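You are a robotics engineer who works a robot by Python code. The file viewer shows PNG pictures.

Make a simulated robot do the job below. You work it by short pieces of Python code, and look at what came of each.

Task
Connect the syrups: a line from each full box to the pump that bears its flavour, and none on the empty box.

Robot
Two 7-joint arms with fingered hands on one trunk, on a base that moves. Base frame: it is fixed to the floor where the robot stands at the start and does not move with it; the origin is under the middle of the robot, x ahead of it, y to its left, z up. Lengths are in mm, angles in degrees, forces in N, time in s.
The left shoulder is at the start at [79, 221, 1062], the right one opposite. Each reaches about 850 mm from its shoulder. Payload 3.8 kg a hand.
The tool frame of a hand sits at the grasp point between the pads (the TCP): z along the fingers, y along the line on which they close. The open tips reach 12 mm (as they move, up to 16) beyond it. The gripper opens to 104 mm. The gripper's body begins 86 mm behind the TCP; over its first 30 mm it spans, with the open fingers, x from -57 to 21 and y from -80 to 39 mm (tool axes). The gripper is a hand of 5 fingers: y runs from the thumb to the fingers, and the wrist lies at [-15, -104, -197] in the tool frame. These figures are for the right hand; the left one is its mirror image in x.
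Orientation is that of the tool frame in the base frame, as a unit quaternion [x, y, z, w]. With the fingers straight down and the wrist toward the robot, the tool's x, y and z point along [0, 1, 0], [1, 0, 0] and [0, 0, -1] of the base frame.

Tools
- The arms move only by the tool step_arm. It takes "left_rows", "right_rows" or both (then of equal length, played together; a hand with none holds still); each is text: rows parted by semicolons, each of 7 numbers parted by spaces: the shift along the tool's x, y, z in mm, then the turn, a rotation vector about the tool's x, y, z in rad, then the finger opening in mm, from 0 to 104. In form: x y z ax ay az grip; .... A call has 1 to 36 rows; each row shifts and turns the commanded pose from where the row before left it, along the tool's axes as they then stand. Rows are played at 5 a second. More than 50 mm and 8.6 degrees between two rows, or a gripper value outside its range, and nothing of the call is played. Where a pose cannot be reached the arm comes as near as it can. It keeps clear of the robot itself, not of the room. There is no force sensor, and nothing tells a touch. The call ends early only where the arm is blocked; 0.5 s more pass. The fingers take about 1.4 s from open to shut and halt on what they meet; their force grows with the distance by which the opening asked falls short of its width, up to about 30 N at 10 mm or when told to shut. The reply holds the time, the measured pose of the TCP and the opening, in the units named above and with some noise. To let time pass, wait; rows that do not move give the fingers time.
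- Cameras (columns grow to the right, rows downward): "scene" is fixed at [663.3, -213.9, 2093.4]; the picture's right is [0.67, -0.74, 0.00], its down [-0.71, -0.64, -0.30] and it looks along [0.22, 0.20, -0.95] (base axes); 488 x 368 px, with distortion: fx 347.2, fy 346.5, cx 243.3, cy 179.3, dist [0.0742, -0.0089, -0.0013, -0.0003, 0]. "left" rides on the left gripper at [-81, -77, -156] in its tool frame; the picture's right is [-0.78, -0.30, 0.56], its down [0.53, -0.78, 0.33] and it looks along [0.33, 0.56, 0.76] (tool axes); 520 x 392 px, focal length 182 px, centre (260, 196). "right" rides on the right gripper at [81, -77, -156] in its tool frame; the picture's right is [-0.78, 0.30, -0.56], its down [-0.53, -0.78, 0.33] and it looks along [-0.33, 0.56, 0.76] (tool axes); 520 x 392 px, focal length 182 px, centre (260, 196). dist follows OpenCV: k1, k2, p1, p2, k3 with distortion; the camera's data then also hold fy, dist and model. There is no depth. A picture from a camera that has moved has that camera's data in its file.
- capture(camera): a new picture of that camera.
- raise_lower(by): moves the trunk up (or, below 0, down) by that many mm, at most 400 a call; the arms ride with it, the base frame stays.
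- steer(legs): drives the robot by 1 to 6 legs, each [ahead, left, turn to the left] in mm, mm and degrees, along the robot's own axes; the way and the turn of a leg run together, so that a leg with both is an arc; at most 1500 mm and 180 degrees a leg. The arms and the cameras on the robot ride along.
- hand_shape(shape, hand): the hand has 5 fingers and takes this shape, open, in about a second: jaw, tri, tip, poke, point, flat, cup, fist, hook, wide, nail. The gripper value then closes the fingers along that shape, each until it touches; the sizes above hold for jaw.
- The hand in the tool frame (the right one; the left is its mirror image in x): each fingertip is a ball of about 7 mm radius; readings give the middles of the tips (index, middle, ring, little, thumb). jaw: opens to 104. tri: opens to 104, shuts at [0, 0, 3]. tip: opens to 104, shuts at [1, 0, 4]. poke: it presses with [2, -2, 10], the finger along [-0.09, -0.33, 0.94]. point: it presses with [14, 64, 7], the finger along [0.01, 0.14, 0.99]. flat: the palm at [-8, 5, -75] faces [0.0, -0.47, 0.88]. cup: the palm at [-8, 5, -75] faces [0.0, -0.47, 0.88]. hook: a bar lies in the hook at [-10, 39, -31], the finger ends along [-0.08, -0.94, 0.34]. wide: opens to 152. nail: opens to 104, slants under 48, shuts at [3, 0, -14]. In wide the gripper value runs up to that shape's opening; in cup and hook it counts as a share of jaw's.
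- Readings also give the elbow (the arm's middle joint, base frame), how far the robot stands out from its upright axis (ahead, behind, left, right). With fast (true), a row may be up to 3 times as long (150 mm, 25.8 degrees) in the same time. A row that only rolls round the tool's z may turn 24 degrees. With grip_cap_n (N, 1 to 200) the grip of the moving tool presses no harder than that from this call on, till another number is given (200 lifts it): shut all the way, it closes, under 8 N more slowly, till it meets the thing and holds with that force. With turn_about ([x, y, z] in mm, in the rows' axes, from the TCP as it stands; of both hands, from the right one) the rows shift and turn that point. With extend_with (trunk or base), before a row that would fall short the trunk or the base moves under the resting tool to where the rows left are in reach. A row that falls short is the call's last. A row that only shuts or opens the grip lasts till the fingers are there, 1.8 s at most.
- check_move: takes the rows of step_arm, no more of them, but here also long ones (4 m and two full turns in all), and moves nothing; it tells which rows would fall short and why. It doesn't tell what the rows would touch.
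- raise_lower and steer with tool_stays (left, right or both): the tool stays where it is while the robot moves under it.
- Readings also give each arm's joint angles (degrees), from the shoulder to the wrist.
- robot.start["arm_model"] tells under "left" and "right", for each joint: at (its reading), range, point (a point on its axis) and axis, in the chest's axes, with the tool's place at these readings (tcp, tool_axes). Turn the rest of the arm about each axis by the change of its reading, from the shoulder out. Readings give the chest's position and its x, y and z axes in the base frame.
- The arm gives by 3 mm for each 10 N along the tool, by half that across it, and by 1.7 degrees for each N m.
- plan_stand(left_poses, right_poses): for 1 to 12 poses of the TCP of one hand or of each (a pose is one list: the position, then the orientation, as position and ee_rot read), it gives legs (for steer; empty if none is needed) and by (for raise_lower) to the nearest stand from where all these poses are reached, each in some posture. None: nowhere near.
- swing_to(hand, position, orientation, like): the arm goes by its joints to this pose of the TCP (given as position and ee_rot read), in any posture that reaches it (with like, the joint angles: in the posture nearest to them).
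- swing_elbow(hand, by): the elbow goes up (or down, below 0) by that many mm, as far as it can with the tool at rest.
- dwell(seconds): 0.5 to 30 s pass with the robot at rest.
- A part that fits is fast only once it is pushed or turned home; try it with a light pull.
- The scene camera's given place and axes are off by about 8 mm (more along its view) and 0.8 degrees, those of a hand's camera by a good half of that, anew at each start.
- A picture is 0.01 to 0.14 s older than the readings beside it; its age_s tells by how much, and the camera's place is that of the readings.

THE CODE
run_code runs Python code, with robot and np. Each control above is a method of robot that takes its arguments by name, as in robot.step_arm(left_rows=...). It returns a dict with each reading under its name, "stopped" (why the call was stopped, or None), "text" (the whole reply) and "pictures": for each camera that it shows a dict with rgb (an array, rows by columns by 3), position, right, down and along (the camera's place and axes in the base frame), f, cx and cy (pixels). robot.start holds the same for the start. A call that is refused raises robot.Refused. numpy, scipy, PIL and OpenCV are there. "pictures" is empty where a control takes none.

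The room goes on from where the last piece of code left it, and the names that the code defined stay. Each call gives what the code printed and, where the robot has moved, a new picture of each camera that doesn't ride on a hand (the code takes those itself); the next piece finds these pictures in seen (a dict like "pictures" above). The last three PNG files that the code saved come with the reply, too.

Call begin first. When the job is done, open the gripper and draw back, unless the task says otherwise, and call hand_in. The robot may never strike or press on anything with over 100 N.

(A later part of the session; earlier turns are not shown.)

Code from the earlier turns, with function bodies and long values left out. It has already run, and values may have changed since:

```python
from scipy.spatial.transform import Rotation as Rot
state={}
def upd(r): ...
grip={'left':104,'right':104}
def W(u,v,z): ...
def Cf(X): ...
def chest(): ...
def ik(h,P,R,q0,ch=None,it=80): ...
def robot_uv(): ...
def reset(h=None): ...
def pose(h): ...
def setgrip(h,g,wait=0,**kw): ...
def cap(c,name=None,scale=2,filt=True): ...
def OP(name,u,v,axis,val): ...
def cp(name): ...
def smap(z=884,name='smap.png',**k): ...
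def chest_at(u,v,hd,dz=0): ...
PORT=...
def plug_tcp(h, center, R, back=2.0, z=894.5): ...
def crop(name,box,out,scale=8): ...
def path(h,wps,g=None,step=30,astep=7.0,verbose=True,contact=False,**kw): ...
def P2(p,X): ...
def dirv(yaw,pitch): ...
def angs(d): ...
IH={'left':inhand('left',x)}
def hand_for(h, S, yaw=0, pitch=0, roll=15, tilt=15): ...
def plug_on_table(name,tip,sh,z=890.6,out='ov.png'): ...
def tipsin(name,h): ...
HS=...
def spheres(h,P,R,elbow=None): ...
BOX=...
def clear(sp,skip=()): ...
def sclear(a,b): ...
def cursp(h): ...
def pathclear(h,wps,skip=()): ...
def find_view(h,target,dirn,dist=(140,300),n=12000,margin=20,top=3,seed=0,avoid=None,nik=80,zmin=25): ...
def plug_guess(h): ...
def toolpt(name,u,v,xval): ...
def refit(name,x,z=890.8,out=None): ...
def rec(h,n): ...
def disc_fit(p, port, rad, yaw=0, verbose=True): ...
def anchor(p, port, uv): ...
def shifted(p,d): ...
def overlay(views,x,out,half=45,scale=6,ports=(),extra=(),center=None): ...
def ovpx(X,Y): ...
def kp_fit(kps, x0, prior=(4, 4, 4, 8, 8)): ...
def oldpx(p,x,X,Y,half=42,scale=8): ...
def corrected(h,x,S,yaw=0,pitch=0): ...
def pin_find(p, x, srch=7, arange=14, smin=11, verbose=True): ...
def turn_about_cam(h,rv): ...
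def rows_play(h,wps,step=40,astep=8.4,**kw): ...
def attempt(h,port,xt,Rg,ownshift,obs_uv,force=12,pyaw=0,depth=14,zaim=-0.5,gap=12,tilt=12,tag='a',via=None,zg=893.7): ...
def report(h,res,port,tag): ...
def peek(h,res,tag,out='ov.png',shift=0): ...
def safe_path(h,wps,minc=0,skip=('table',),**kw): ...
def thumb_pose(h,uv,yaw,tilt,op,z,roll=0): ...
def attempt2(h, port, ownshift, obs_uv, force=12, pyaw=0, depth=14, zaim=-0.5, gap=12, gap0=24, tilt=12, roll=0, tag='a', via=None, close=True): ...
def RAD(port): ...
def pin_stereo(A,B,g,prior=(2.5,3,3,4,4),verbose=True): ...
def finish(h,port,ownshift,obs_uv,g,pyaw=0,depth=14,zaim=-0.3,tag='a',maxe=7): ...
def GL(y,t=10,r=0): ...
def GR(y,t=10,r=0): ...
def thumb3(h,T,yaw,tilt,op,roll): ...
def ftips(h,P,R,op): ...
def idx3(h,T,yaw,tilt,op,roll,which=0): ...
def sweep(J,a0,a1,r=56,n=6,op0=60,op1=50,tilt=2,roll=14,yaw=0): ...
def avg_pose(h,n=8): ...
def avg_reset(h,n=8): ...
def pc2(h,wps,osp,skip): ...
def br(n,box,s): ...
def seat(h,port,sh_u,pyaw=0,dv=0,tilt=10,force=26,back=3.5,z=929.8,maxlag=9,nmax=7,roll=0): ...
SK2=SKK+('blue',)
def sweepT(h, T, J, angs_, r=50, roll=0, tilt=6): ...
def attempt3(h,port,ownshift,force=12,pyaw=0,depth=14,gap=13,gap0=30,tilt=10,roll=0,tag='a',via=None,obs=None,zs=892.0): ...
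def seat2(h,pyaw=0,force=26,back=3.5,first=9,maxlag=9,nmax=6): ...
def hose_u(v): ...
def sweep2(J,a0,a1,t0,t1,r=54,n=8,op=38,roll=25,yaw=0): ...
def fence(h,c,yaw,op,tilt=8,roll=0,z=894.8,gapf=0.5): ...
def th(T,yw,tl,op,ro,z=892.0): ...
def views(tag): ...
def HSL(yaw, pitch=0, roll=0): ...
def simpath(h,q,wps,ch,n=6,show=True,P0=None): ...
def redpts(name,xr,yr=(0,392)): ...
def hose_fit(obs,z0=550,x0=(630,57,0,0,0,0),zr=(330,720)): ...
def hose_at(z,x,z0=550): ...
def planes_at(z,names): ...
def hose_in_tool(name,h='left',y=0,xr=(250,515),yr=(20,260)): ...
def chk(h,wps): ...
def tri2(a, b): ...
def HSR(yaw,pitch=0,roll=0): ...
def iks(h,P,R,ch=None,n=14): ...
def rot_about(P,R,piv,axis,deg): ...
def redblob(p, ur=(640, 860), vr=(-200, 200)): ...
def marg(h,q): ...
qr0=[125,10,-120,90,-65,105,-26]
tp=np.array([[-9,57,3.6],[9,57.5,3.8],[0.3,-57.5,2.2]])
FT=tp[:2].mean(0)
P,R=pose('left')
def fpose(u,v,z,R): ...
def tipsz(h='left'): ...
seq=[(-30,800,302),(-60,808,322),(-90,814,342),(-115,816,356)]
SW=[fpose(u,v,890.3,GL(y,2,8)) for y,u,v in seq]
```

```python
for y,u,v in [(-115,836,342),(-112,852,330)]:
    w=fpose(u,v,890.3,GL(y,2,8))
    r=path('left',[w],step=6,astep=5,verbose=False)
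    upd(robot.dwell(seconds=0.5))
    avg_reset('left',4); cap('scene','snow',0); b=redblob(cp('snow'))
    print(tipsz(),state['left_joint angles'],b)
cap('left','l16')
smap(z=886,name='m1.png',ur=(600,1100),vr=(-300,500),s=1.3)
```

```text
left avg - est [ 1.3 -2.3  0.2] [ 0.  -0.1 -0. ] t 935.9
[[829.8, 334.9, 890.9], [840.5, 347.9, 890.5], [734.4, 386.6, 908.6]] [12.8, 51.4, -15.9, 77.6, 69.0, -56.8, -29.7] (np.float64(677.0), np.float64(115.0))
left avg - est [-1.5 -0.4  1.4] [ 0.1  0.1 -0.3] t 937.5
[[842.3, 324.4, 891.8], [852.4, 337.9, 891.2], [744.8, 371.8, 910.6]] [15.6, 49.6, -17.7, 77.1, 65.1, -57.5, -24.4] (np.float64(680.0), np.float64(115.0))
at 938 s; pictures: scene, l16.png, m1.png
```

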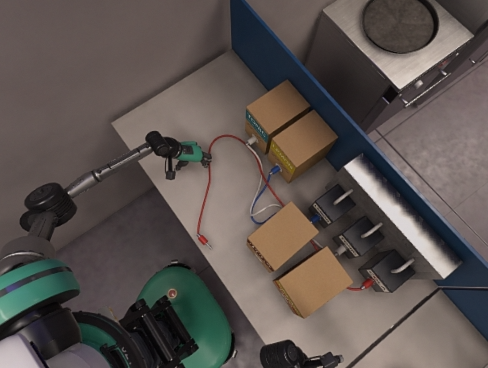

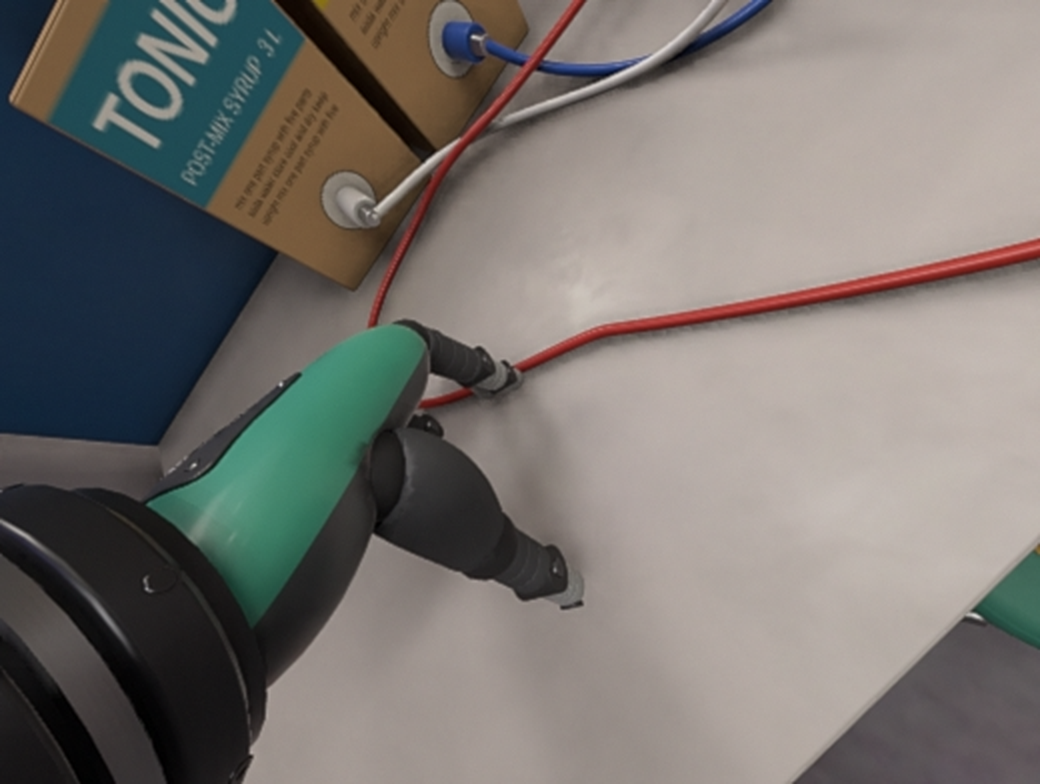

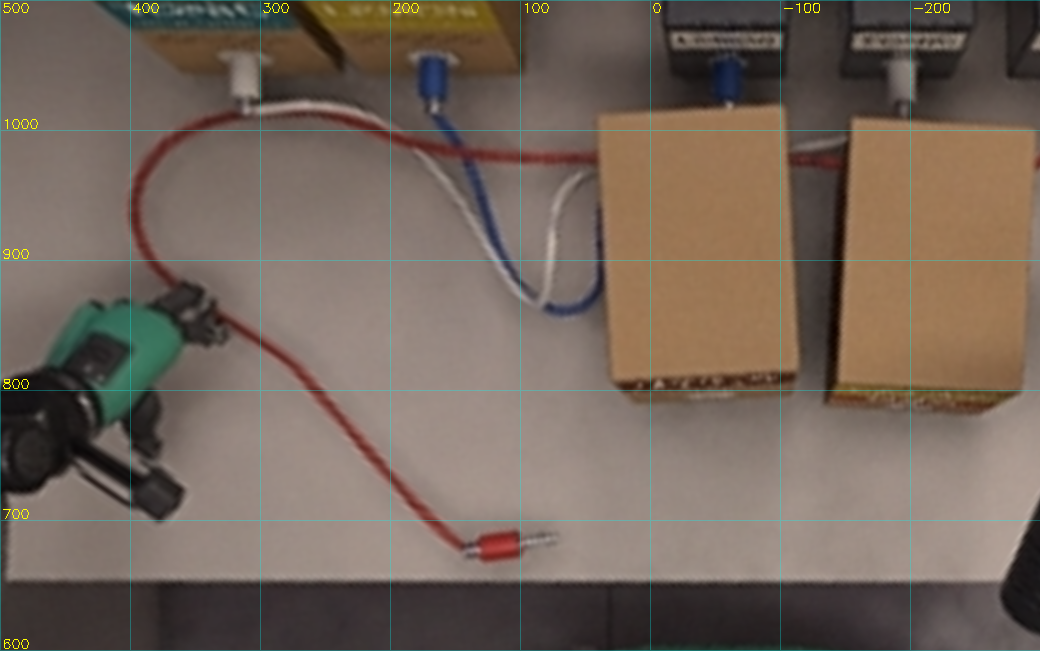

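```python
Pl,Rl=pose('left')
for dz in (0,-60,-120):
  for u in (319,360,400):
    for v in (-52,20,80,140):
      for hd in (0,-12):
        ch=chest_at(u,v,hd,dz); out=[]; mm=[]
        q=qr0
        for P_,R_ in [(W(778,-49,929),GR(3,10,0)),(W(712,-30,895),GR(-10,10,0)),(W(700,60,895),GR(-50,10,0)),(W(680,115,895),GR(-84,10,0))]:
            q,ep,ea,el=ik('right',P_,R_,q,ch,it=50); out.append(round(max(ep,ea*5))); mm.append(round(marg('right',q)))
        ql,ep,ea,ell=ik('left',Pl,Rl,state['left_joint angles'],ch,it=50)
        if max(out)<3 and min(mm)>3: print(dz,u,v,hd,mm,q.round(),Cf(el).round(),'| L',round(max(ep,ea*5)),Cf(ell).round(), 'arms',round(sclear(spheres('right',P_,R_,el),spheres('left',Pl,Rl,ell))))
```

```text
0 319 80 0 [25, 21, 14, 11] [  64.  -12. -101.   37.  -81.   99.   49.] [ 580.  -51. 1221.] | L 0 [ 422.  492. 1146.] arms 61
0 319 140 0 [26, 21, 17, 19] [  68.    2. -105.   55.  -77.   96.   52.] [ 599.  -61. 1231.] | L 0 [ 435.  530. 1134.] arms 61
0 319 140 -12 [27, 22, 13, 4] [  63.  -19. -102.   31.  -87.  102.   39.] [ 540.   -8. 1221.] | L 0 [ 456.  565. 1162.] arms 61
0 360 80 0 [23, 20, 17, 18] [  66.   -5. -104.   55.  -78.   95.   59.] [ 632.  -87. 1222.] | L 0 [ 430.  512. 1153.] arms 61
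0 360 140 0 [24, 20, 19, 23] [  68.    7. -106.   68.  -77.   92.   59.] [ 641.  -87. 1231.] | L 0 [ 444.  549. 1135.] arms 61
0 360 140 -12 [25, 22, 15, 14] [  66.   -9. -106.   53.  -81.   98.   51.] [ 591.  -59. 1224.] | L 0 [ 472.  585. 1176.] arms 61
0 400 20 0 [22, 19, 13, 9] [  62.  -14. -102.   50.  -80.   95.   64.] [ 652. -103. 1211.] | L 0 [ 428.  486. 1187.] arms 61
0 400 80 0 [21, 20, 18, 22] [  65.   -1. -105.   67.  -78.   91.   66.] [ 674. -108. 1219.] | L 0 [ 439.  529. 1166.] arms 61
0 400 80 -12 [23, 20, 12, 8] [  62.  -15. -105.   54.  -83.   97.   58.] [ 621.  -85. 1213.] | L 0 [ 472.  560. 1224.] arms 61
0 400 140 0 [22, 19, 20, 25] [  67.   11. -107.   79.  -78.   90.   66.] [ 679. -105. 1228.] | L 0 [ 454.  565. 1142.] arms 61
0 400 140 -12 [22, 21, 17, 19] [  66.   -4. -108.   67.  -80.   94.   59.] [ 632.  -86. 1224.] | L 0 [ 490.  602. 1195.] arms 61
-60 319 80 0 [22, 19, 14, 16] [  74.   -6. -105.   52.  -70.   99.   56.] [ 605.  -80. 1203.] | L 0 [ 427.  511. 1108.] arms 61
-60 319 140 0 [23, 19, 16, 19] [  77.    6. -108.   66.  -69.   96.   57.] [ 615.  -81. 1215.] | L 0 [ 444.  549. 1094.] arms 61
-60 319 140 -12 [25, 21, 12, 11] [  74.  -12. -107.   48.  -74.  102.   47.] [ 564.  -47. 1202.] | L 0 [ 465.  584. 1129.] arms 61
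-60 360 20 0 [21, 19, 13, 9] [  71.  -14. -103.   49.  -71.   99.   62.] [ 631. -100. 1193.] | L 0 [ 420.  486. 1134.] arms 61
-60 360 80 0 [22, 20, 16, 20] [  75.   -1. -106.   66.  -69.   95.   64.] [ 651. -105. 1205.] | L 0 [ 435.  530. 1117.] arms 61
-60 360 80 -12 [23, 19, 10, 6] [  71.  -17. -105.   50.  -74.  101.   56.] [ 598.  -78. 1194.] | L 0 [ 459.  564. 1180.] arms 61
-60 360 140 0 [21, 19, 18, 22] [  78.   10. -108.   78.  -69.   93.   64.] [ 656. -102. 1215.] | L 0 [ 454.  568. 1098.] arms 61
-60 360 140 -12 [24, 20, 15, 17] [  76.   -6. -109.   64.  -71.   98.   56.] [ 609.  -79. 1209.] | L 0 [ 481.  604. 1149.] arms 61
-60 400 20 0 [21, 19, 15, 13] [  72.  -10. -104.   62.  -70.   94.   70.] [ 678. -120. 1192.] | L 0 [ 428.  504. 1159.] arms 61
-60 400 80 0 [21, 20, 18, 24] [  75.    2. -107.   77.  -69.   91.   71.] [ 693. -121. 1204.] | L 0 [ 444.  548. 1133.] arms 61
-60 400 80 -12 [23, 20, 13, 11] [  73.  -12. -107.   65.  -72.   97.   64.] [ 643. -105. 1196.] | L 0 [ 444.  548. 1142.] arms 61
-60 400 140 0 [20, 18, 20, 25] [  77.   13. -108.   87.  -70.   90.   70.] [ 694. -117. 1213.] | L 0 [ 465.  585. 1107.] arms 61
-60 400 140 -12 [22, 20, 17, 21] [  77.   -1. -109.   76.  -71.   94.   63.] [ 648. -101. 1211.] | L 0 [ 499.  620. 1172.] arms 61
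-120 319 20 0 [20, 18, 9, 6] [  79.  -17. -104.   41.  -65.  105.   57.] [ 595.  -86. 1170.] | L 0 [ 419.  481. 1086.] arms 61
-120 319 80 0 [20, 19, 13, 15] [  84.   -3. -108.   61.  -61.  100.   60.] [ 618.  -95. 1187.] | L 0 [ 436.  527. 1074.] arms 61
-120 319 140 0 [20, 18, 15, 18] [  87.    8. -110.   73.  -61.   97.   59.] [ 623.  -93. 1200.] | L 0 [ 457.  565. 1060.] arms 61
-120 319 140 -12 [23, 20, 12, 12] [  84.   -9. -109.   57.  -64.  103.   51.] [ 576.  -64. 1188.] | L 0 [ 475.  598. 1099.] arms 61
-120 360 20 0 [20, 19, 12, 12] [  81.  -11. -105.   58.  -61.   99.   66.] [ 648. -114. 1176.] | L 0 [ 424.  501. 1102.] arms 61
-120 360 80 0 [20, 19, 16, 20] [  85.    1. -108.   73.  -60.   95.   67.] [ 662. -115. 1192.] | L 0 [ 443.  546. 1083.] arms 61
-120 360 80 -12 [22, 20, 11, 8] [  82.  -15. -107.   59.  -63.  101.   60.] [ 612.  -94. 1180.] | L 0 [ 451.  563. 1115.] arms 61
-120 360 140 0 [19, 18, 17, 21] [  87.   12. -110.   84.  -61.   94.   66.] [ 663. -111. 1202.] | L 0 [ 468.  584. 1065.] arms 61
-120 360 140 -12 [23, 20, 15, 17] [  86.   -4. -110.   72.  -62.   98.   59.] [ 618.  -91. 1197.] | L 0 [ 491.  618. 1124.] arms 61
-120 400 20 0 [21, 20, 15, 15] [  82.   -8. -105.   70.  -61.   94.   73.] [ 693. -130. 1178.] | L 0 [ 430.  518. 1131.] arms 61
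-120 400 80 0 [21, 21, 18, 24] [  85.    3. -108.   83.  -60.   91.   74.] [ 703. -128. 1192.] | L 0 [ 451.  563. 1103.] arms 61
-120 400 80 -12 [23, 21, 13, 12] [  83.  -11. -107.   72.  -62.   97.   67.] [ 655. -115. 1185.] | L 0 [ 443.  543. 1073.] arms 61
-120 400 140 0 [18, 18, 19, 25] [  87.   14. -109.   93.  -62.   90.   72.] [ 701. -124. 1201.] | L 0 [ 479.  601. 1074.] arms 61
-120 400 140 -12 [23, 21, 17, 21] [  87.   -0. -110.   83.  -61.   94.   65.] [ 657. -109. 1201.] | L 0 [ 499.  627. 1127.] arms 61
at 938 s; pictures: none, as the robot has not moved
```

```python
print(clear(cursp('right')+np.array([35,120,0,0]),('leg1','blue')))
P0,R0=pose('left')
r=upd(robot.steer(legs=[[33,120,0]],tool_stays='left')); print(r.get('stopped'),robot_uv(),state['left_joint angles'],Cf(state['left_elbow']),state['stands out'])
upd(robot.dwell(seconds=0.5)); reset(); avg_reset('left',4); avg_reset('right',4)
P,R=pose('left'); print(Cf(P-P0),tipsz(),Cf(pose('right')[0]))
smap(z=886,name='m1.png',ur=(600,1100),vr=(-300,500),s=1.3); print(redblob(cp('snow')))
```

```text
(72.7, 'empty', 0)
None [352.5  64.5  -0.3] [8.6, 46.9, -21.9, 97.4, 49.2, -58.7, -1.6] [ 423.6  491.5 1147.9] [526.0, 369.0, 504.0, 529.0]
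left avg - est [0. 0. 0.] [-0.  0. -0.] t 941.8
right avg - est [0. 0. 0.] [-0.  0.  0.] t 941.8
[-0.9  1.7 -1.1] [[847.6, 323.0, 891.2], [851.6, 339.8, 890.1], [743.8, 373.2, 909.6]] [ 801.2 -279.9 1160. ]
(np.float64(678.0), np.float64(115.0))
at 942 s; pictures: scene, m1.png
```

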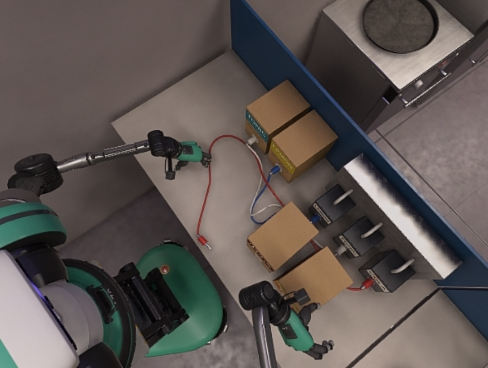

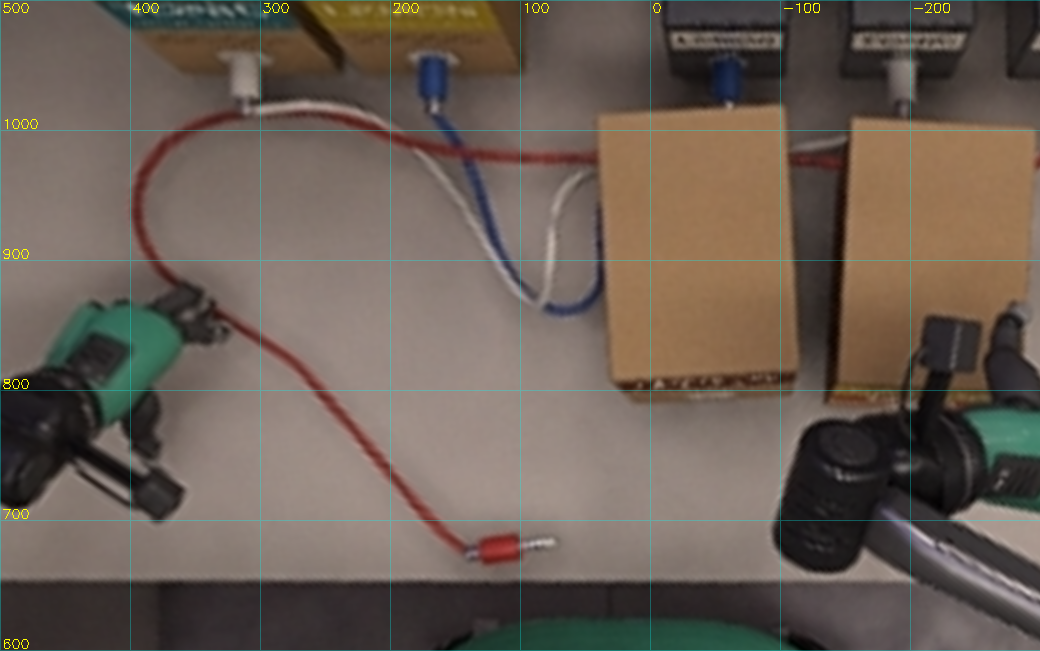

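```python
print(HS)
grip['right']=40
wps=[(W(740,-150,1130),GR(-10,25,0)),(W(690,-60,1030),GR(3,12,0)),(W(690,-52,965),GR(3,10,0))]
r=safe_path('right',wps,minc=15,skip=('leg1','blue'),step=40)
avg_reset('right',6); cap('right','r1')
r=safe_path('right',[(W(732,-51,931),GR(3,10,0))],minc=3,skip=('leg1','blue'),step=15)
avg_reset('right',6); cap('right','r2')
```

```text
[[   0.    0.    0.   20.]
 [  -5.   35.  -30.   28.]
 [ -35.   25.  -45.   26.]
 [ -15.    0.  -80.   46.]
 [   0.  -40.  -45.   25.]
 [ -15.  -45. -125.   45.]
 [ -15.  -75. -160.   45.]
 [ -15. -104. -197.   56.]
 [  81.  -77. -156.   23.]
 [  45.  -75. -160.   16.]]
path clearance (46.5, 'empty', 0, array([ 726., -125., 1103.])) other arm 201
right uvz [691.8 -52.7 965.7] err [ 1.8 -0.7  0.7] ang [ 0.  -0.1 -0.1] w 40.0 q [90, 19, -125, 113, -110, 96, 9] elb [647, -227, 1335] t 945.2
right avg - est [ 0.6 -0.2  0.2] [ 0.  -0.1 -0.1] t 945.2
path clearance (8.9, 'cola', 8, array([732., -51., 931.])) other arm 181
right uvz [730.8 -49.9 931.1] err [-1.2  1.1  0.1] ang [ 0.  -0.1 -0.1] w 40.0 q [87, 16, -126, 101, -112, 92, 3] elb [645, -208, 1317] t 946.6
right avg - est [-1.   0.9  0.1] [ 0.  -0.1 -0.1] t 946.6
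at 947 s; pictures: scene, r1.png, r2.png
```

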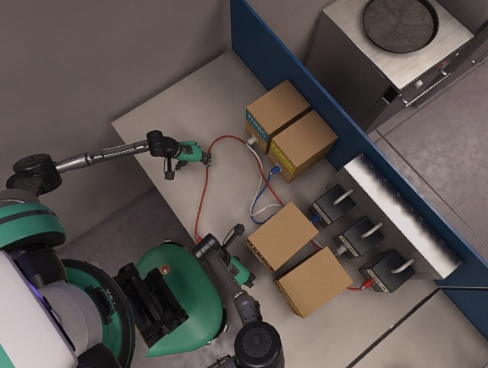

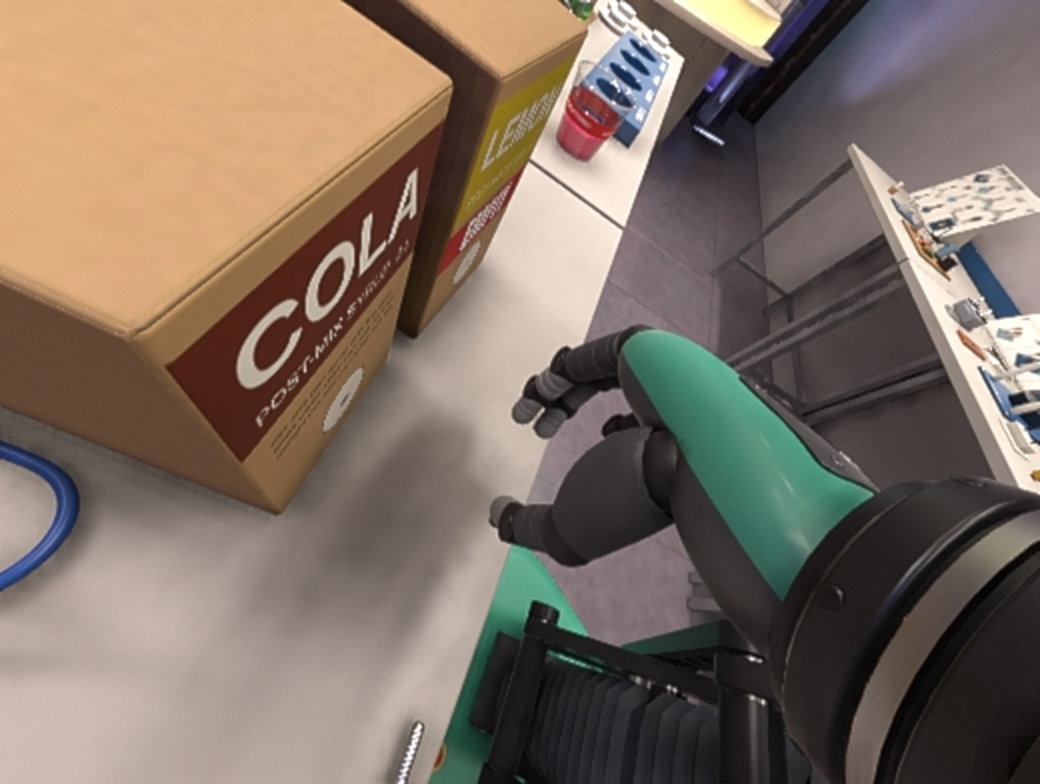

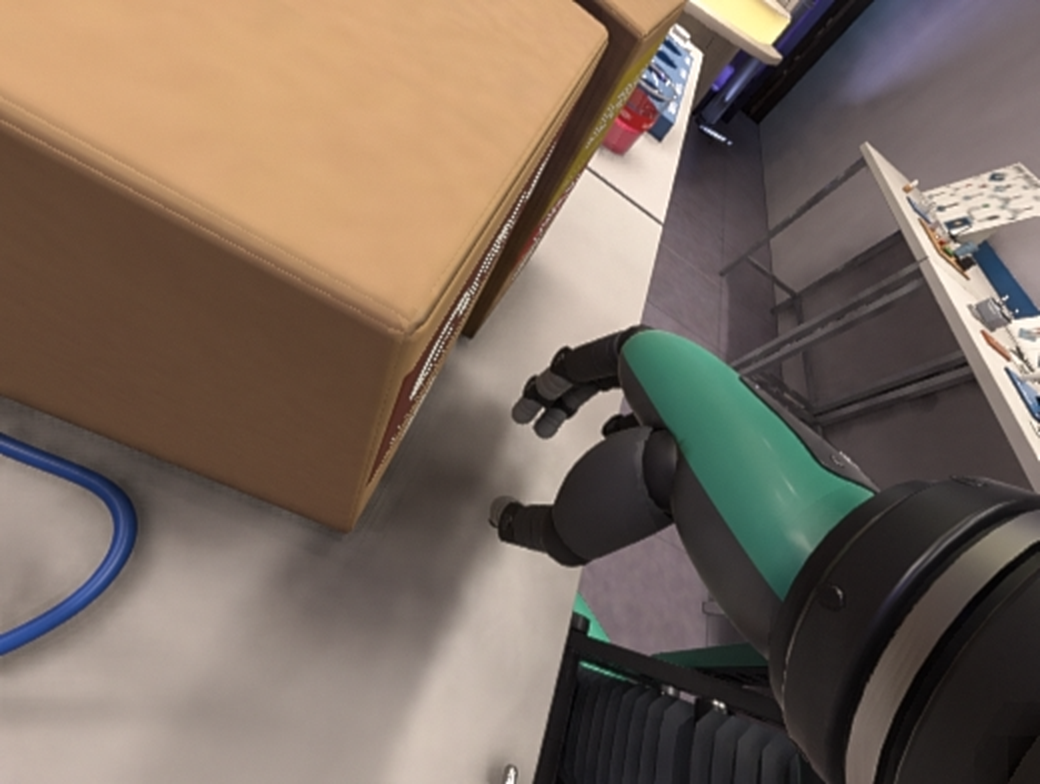

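```python
print('r1 port',OP('r1',343,400,2,925.9),'foot L',OP('r1',278,513,2,881),'foot R',OP('r1',388,349,2,881))
print('r2 foot L',OP('r2',347,531,2,881))
r=safe_path('right',[(W(705,-45,935),GR(3,38,0))],minc=5,skip=('leg1','blue'),step=15)
avg_reset('right',6); cap('right','r3')
```

```text
r1 port [791.6 -48.7 925.9] foot L [790.7  10.9 881. ] foot R [ 799.6 -118.   881. ]
r2 foot L [789.3  12.  881. ]
path clearance (16.2, 'cola', 8, array([728., -49., 931.])) other arm 182
right uvz [704.  -45.1 934.7] err [-1.  -0.1 -0.3] ang [-0.1  0.2  0.5] w 40.0 q [82, 12, -133, 113, -134, 103, 37] elb [648, -194, 1284] t 947.8
right avg - est [-0.9 -0.1 -0.2] [-0.   0.1  0.3] t 947.8
at 948 s; pictures: scene, r3.png
```

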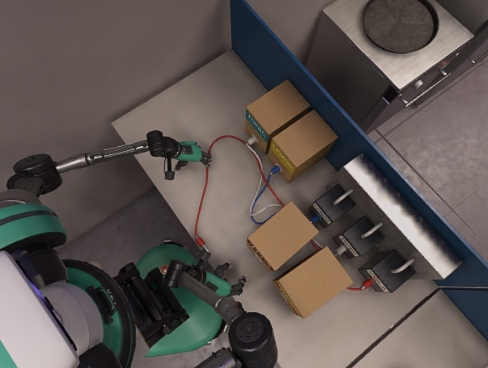

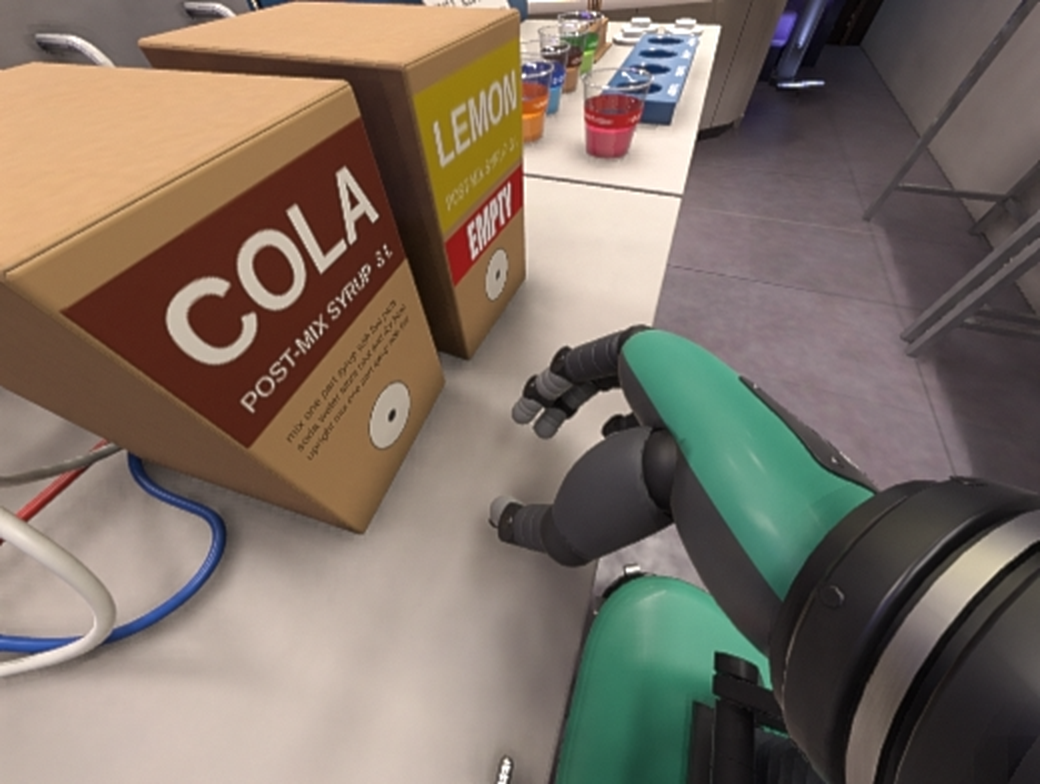

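```python
print('r3 port',OP('r3',392,415,2,925.9),'foot L',OP('r3',361,533,2,881),'foot R',OP('r3',445,380,2,881))
pc=np.array([792,-49,925.9])
uv3=disc_fit(cp('r3'),pc,20,3); uv1=disc_fit(cp('r1'),pc,20,3)
print(OP('r3',2*uv3[0]+.5,2*uv3[1]+.5,2,925.9),OP('r1',2*uv1[0]+.5,2*uv1[1]+.5,2,925.9), tri2(('r3',*uv3,1),('r1',*uv1,1)))
print(OP('r3',9,272,2,1069),OP('r3',351,82,2,1069))
BOX['cola']=(790,972,-111,20,880,1069)
wps=[(W(690,-20,960),GR(-10,20,0)),(W(680,70,950),GR(-55,12,0)),(W(680,115,945),GR(-82,10,0))]
pathclear('right',wps,skip=('leg1','blue')); chk('right',wps); chk('right',wps+[(W(680,115,895),GR(-84,10,0))])
```

```text
r3 port [790.  -50.2 925.9] foot L [790.2  10.7 881. ] foot R [ 797.  -113.7  881. ]
disc shift px [ 1.43 -0.45] radius 20.01 rms 0.08
disc shift px [ 0.41 -0.2 ] radius 19.84 rms 0.07
[790.7 -50.1 925.9] [791.8 -49.4 925.9] (array([792.3, -50.8, 923.4]), [0.4, 0.4])
[ 786.4   10.3 1069. ] [ 795.5 -113.  1069. ]
path clearance (36.0, 'table', 0, array([703., -43., 937.])) other arm 65
every row is in reach
right fingertips at the last pose, as now bent (base frame): [[664.0, -23.0, 942.0], [665.0, -6.0, 939.0], [700.0, 18.0, 994.0], [702.0, 31.0, 999.0], [719.0, -17.0, 941.0]]
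every row is in reach
right fingertips at the last pose, as now bent (base frame): [[663.0, -22.0, 892.0], [665.0, -5.0, 889.0], [701.0, 18.0, 944.0], [703.0, 31.0, 949.0], [719.0, -18.0, 891.0]]
at 948 s; pictures: scene
```

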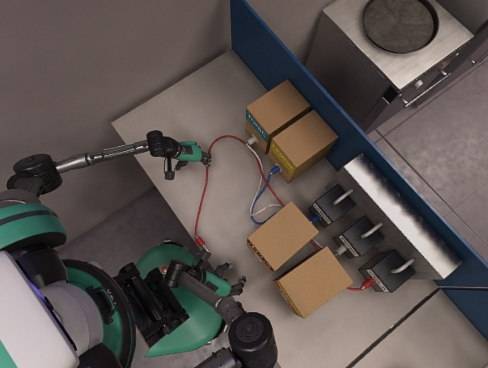

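```python
PORT['cola']=np.array([790.5,-49.0,925.9]); PY=3.2
r=safe_path('right',wps,minc=15,skip=('leg1','blue'),step=30)
avg_reset('right',6); cap('right','r1'); print(Cf(state['right_elbow']),sclear(cursp('right'),cursp('left')))
```

```text
path clearance (36.0, 'table', 0, array([703., -43., 937.])) other arm 65
right uvz [681.5 115.2 943.7] err [ 1.5  0.2 -1.3] ang [-0.   0.1 -0.3] w 40.0 q [66, -5, -95, 57, -83, 103, 61] elb [625, -101, 1228] t 951.3
right avg - est [ 0.9  0.1 -0.8] [-0.   0.1 -0.2] t 951.3
[ 624.7 -100.9 1227.8] 72.79970675605333
at 951 s; pictures: scene, r1.png
```

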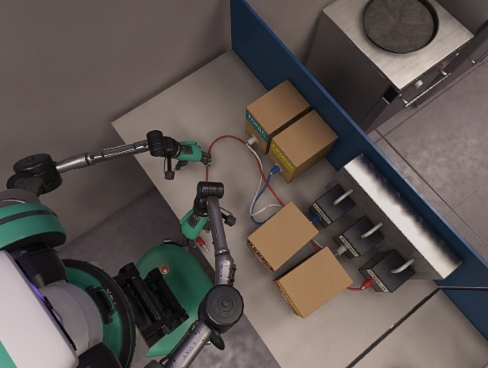

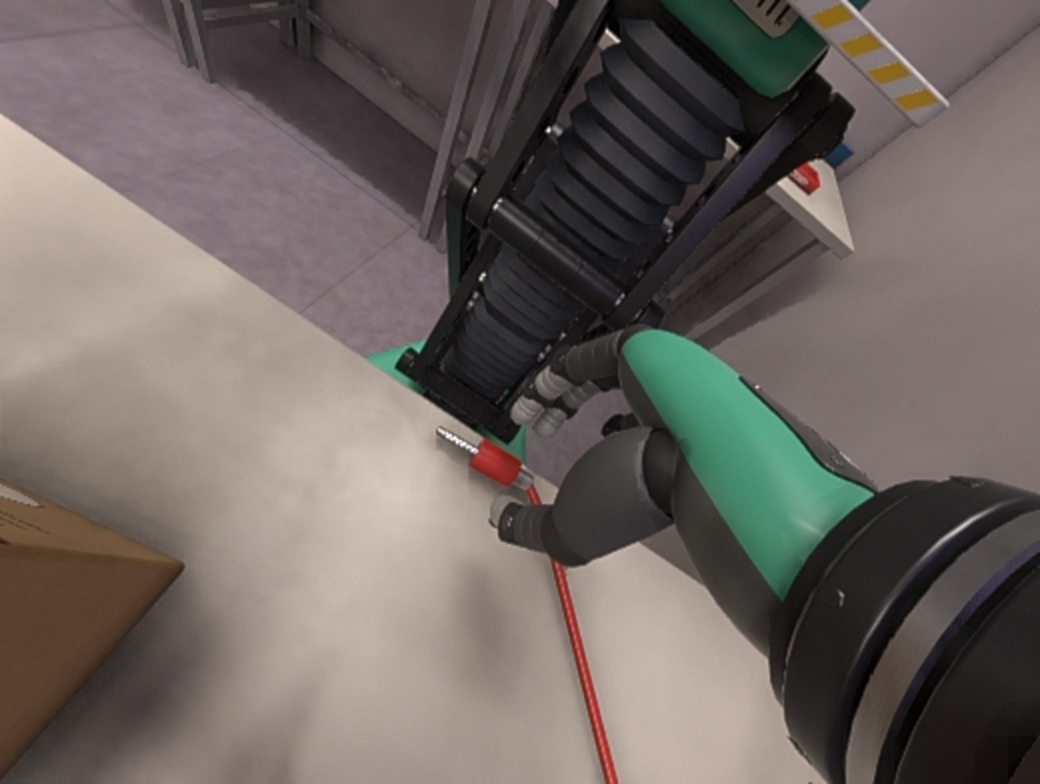

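```python
c,yaw,x=plug_on_table('r1',(438,430),(476,452))
port=PORT['cola']
IH['right']=(np.array([0,0,4])+14.5*np.array([np.cos(np.radians(10)),0,np.sin(np.radians(10))]),np.array([np.cos(np.radians(10)),0,np.sin(np.radians(10))]))
Rg=GR(yaw,10,0); Pg=plug_tcp('right',c,Rg,back=0.5,z=895); print(Cf(Pg))
# sweep of the right hand
keys=[(Pg,Rg),(W(695,70,895),GR(-55,10,0)),(W(700,10,895),GR(-22,10,0)),(W(703,-53,896),GR(3,10,0)),(W(732,-52,930),GR(3,10,0)),(W(777,-50,930),GR(3,10,0))]
av=[];q=state['right_joint angles']
for (P0,R0),(P1,R1) in zip(keys[:-1],keys[1:]):
    rv=Rot.from_matrix(R0.T@R1).as_rotvec()
    for t in (0,0.33,0.66,1):
        Pt=P0+(P1-P0)*t; Rt=R0@Rot.from_rotvec(rv*t).as_matrix(); q,ep,ea,el=ik('right',Pt,Rt,q,it=30); sp=spheres('right',Pt,Rt,el); av.append(sp)
    print(Cf(P1).round(),q.round(),round(ep,1),clear(sp,SK2))
AV=np.concatenate(av); AV_end=np.concatenate(av[-10:])
tgt=port-np.array([25,0,0])
print('avoid whole sweep'); V1=find_view('left',tgt,(-0.55,0.8,0.25),dist=(170,330),avoid=AV,margin=15,top=3)
print('avoid end only'); V2=find_view('left',tgt,(-0.55,0.8,0.2),dist=(150,300),avoid=AV_end,margin=20,top=3)
```

```text
plug [668.86 100.07 890.56 -85.67   0.01] sd [0.17 0.17 0.21 0.63 0.9 ] tip [671.13  70.16 890.57]
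centre [667.8 114.5 890.6] yaw -85.7
[667.7 115.5 895. ]
[695.  70. 895.] [  69.   -6. -111.   58.  -86.  100.   37.] 0.0 (28.0, 'cola', 8)
[700.  10. 895.] [  76.    4. -120.   83.  -99.   96.   20.] 0.0 (20.4, 'cola', 8)
[703. -53. 896.] [  81.   17. -126.  102. -118.   93.    7.] 0.0 (16.0, 'cola', 8)
[732. -52. 930.] [  85.   18. -123.  102. -114.   94.    2.] 0.0 (8.2, 'cola', 8)
[777. -50. 930.] [  84.   17. -121.   92. -114.   93.   -5.] 0.0 (-7.0, 'cola', 0)
avoid whole sweep
0 score 2.44 tcp [ 539.2   23.8 1054. ] z [ 30. -82.  49.] turn 165 cam [ 587.6  202.7 1003.9] px (194, -124) q [-40.  20. -18. 126.  93. -60. 108.] elb [ 207.2  383.1 1118.6] (116.7, 'table', 8) 34
1 score 2.53 tcp [548.3 -52.  993.8] z [ 23. -89.  38.] turn 148 cam [ 586.3  135.9 1002.2] px (164, -133) q [-33.  15. -32. 117.  72. -40.  96.] elb [ 226.2  351.5 1096.7] (106.9, 'table', 1) 17
2 score 2.57 tcp [551.8 -20.6 980.8] z [ 34. -91.  24.] turn 156 cam [586.  167.8 993.2] px (182, -58) q [-38.  14. -26. 122.  63. -50. 115.] elb [ 209.7  348.1 1105.6] (108.2, 'table', 8) 17
avoid end only
0 score 1.53 tcp [846.  101.1 984.1] z [ 80. -25. -54.] turn 68 cam [654.6 114.2 983.1] px (192, -84) q [ -4.  19. -28.  99.   4.   6.  -8.] elb [ 371.4  371.9 1066.9] (38.0, 'blue', 4) 28
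1 score 1.56 tcp [827.9 108.7 991.7] z [ 86. -25. -44.] turn 74 cam [637.7 118.5 968.4] px (187, -79) q [ -9.  17. -25.  99.  -0.  15. -10.] elb [ 345.6  364.1 1065.2] (46.8, 'blue', 0) 30
2 score 1.6 tcp [836.1 137.  977.4] z [ 85. -16. -51.] turn 71 cam [644.9 145.2 963.7] px (170, -137) q [ -8.  21. -25. 101.  -2.   8. -10.] elb [ 350.3  383.3 1070.7] (32.4, 'blue', 0) 50
at 951 s; pictures: ov.png
```

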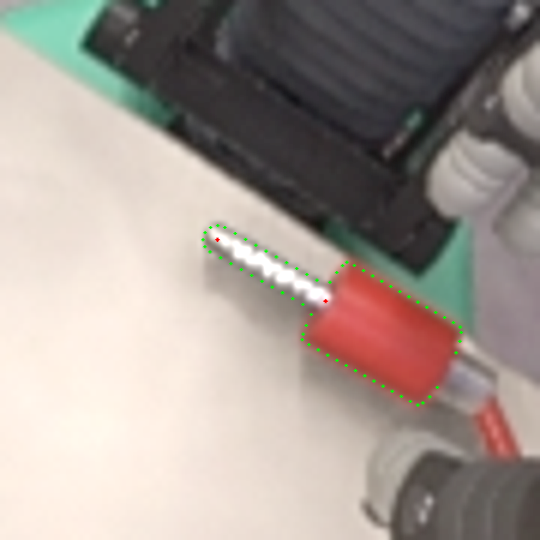

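```python
cap('scene','snow',0); print(redblob(cp('snow')))
grip['right']=36
r=path('right',[(Pg+np.array([0,0,25.]),Rg)],step=12)
avg_reset('right',4); cap('right','r2',0)
uvt=P2(cp('r2'),W(*(x[:3]+Cf(dirv(x[3],0))*30))); uvs=P2(cp('r2'),W(*x[:3]))
c2,yaw2,x2=plug_on_table('r2',2*uvt+.5,2*uvs+.5)
if np.linalg.norm(c2-c)<4:
    Pg=plug_tcp('right',c2,Rg,back=0.5,z=895)
    r=path('right',[(Pg,Rg)],step=8)
    r=path('right',[(Pg+W(22,1.5,0),Rg)],step=4)
    upd(robot.dwell(seconds=0.5))
    cap('right','r3')
```

```text
(np.float64(671.0), np.float64(114.0))
right uvz [668.7 115.  919.8] err [ 1.  -0.5 -0.2] ang [-0.1 -0.1  0. ] w 36.5 q [63, -4, -96, 58, -83, 99, 63] elb [620, -105, 1215] t 952.4
right avg - est [ 0.9 -0.4 -0.2] [-0. -0.  0.] t 952.4
plug [668.44  99.4  890.56 -85.09   0.33] sd [0.16 0.16 0.21 0.71 1.02] tip [671.01  69.51 890.73]
centre [667.2 113.8 890.6] yaw -85.1
right uvz [666.1 115.5 895.2] err [-1.1  0.7  0.2] ang [0.1 0.1 0. ] w 36.5 q [61, -6, -97, 53, -85, 98, 61] elb [613, -92, 1205] t 953.7
right uvz [690.  116.8 895.8] err [0.9 0.5 0.8] ang [0.1 0.1 0. ] w 36.9 q [62, -10, -97, 43, -84, 99, 55] elb [608, -73, 1212] t 955.2
at 956 s; pictures: scene, ov.png, r3.png
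```

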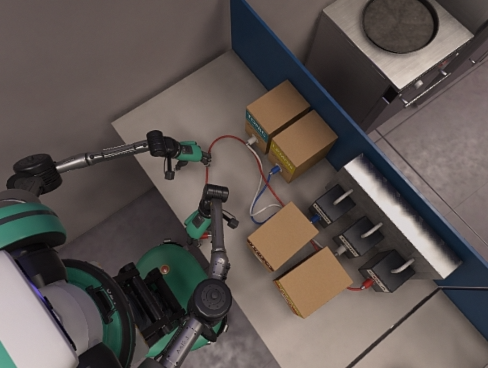

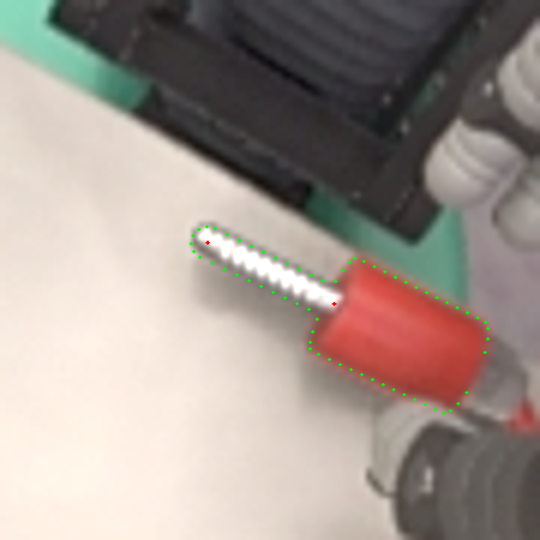

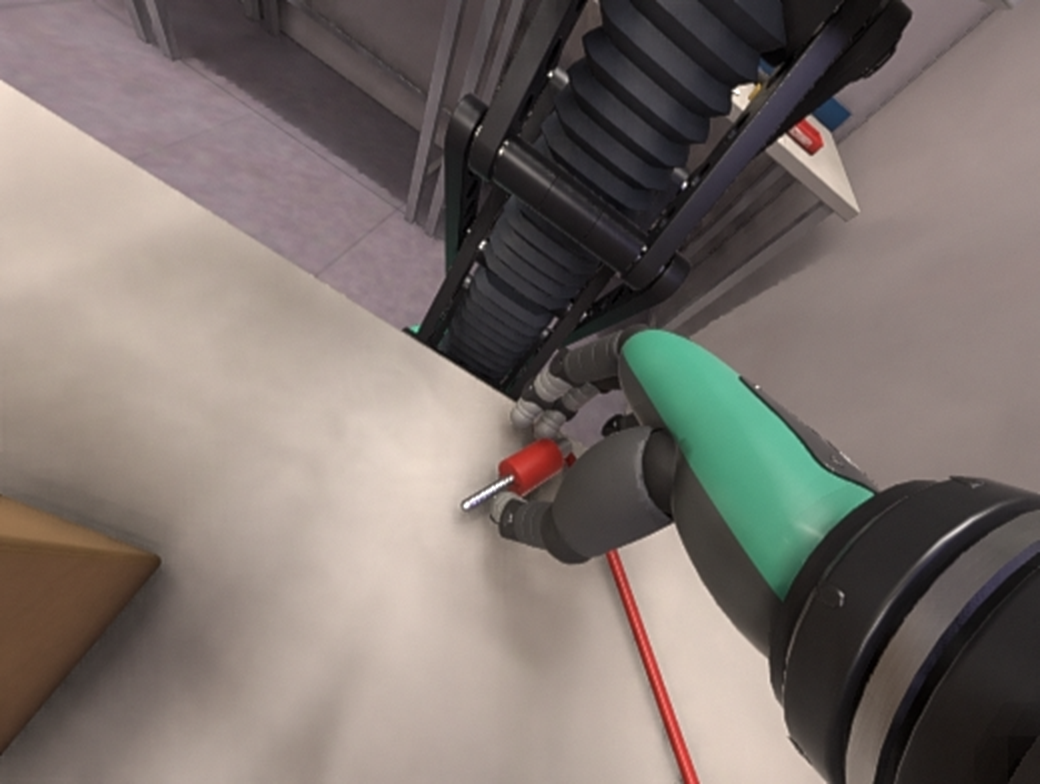

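```python
c3,yaw3,x3=plug_on_table('r3',(464,509),(513,479))
print('collar end',x3[:3]-Cf(dirv(x3[3],0))*41,'was',x2[:3]-Cf(dirv(x2[3],0))*41)
print(tipsz('right'))
print('hose',OP('r3',613,552,2,885),OP('r3',650,665,2,885),OP('r3',693,783,2,885))
crop('r3',(220,185,330,285),'c.png',8)
```

```text
plug [698.33 114.83 890.58 -33.03   4.79] sd [0.16 0.12 0.2  0.3  0.74] tip [723.39  98.53 893.09]
centre [686.2 122.7 890.6] yaw -33.0
collar end [664.  137.2 890.6] was [664.9 140.2 890.6]
[[665.0, 103.9, 892.6], [662.8, 122.8, 889.5], [715.6, 117.8, 892.5]]
hose [703.7 187.6 885. ] [745.3 222.8 885. ] [780.8 255.9 885. ]
at 956 s; pictures: ov.png, c.png
```

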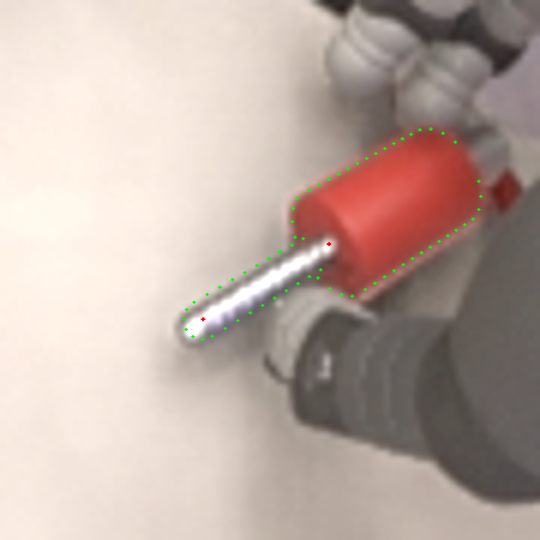

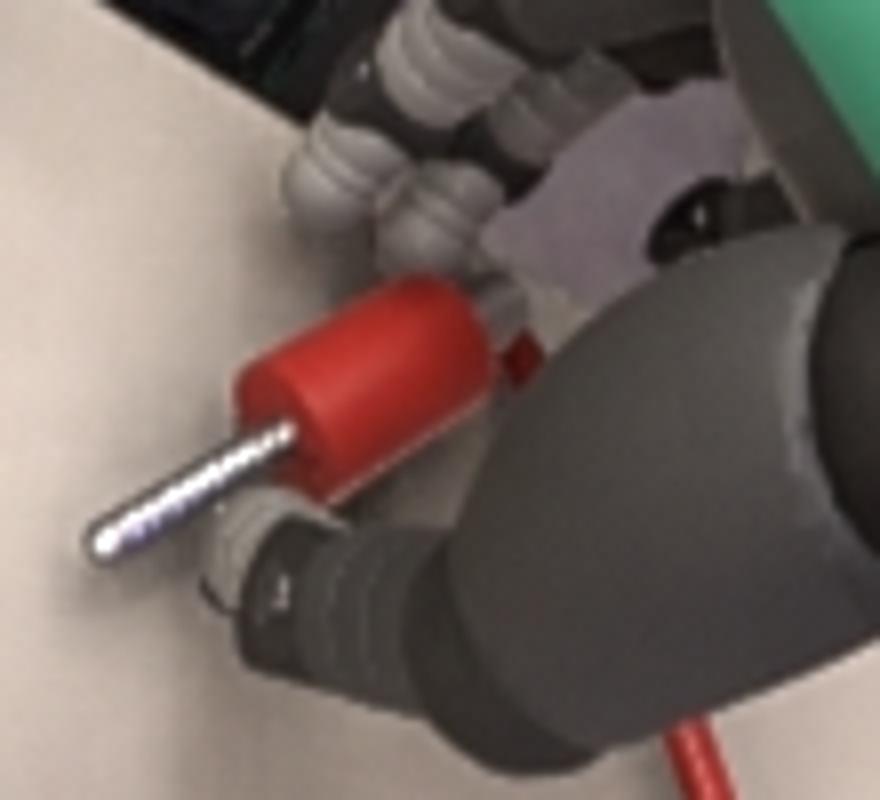

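```python
col=x3[:3]-Cf(dirv(x3[3],0))*41
yg=-33; Rg=GR(yg,10,0); cc=col+Cf(dirv(yg,0))*26.5
Pg=plug_tcp('right',cc,Rg,back=0.5,z=895); print(Cf(Pg),Cf(pose('right')[0]))
r=path('right',[(Pg,Rg)],step=4,astep=6)
avg_reset('right',4)
setgrip('right',25)
cap('right','r3'); crop('r3',(220,185,330,285),'c.png',8)
print(tipsz('right'))
```

```text
[685.4 123.3 895. ] [689.3 116.4 895.1]
right uvz [684.8 125.7 894.9] err [-0.6  2.4 -0.1] ang [ 0.  -0.   0.3] w 36.5 q [59, -15, -100, 53, -111, 110, 21] elb [594, -52, 1200] t 958.0
right avg - est [-0.5  2.  -0.1] [ 0.  -0.   0.2] t 958.0
right width 22.6 tips [[8.8, 19.4, 3.6], [-8.7, 19.0, 3.5], [-25.7, -7.4, -56.2], [-36.2, -7.9, -62.6], [-0.1, -19.0, 3.5]]
[[682.2, 104.3, 892.9], [667.9, 114.0, 889.9], [695.5, 141.4, 891.4]]
at 959 s; pictures: scene, r3.png, c.png
```

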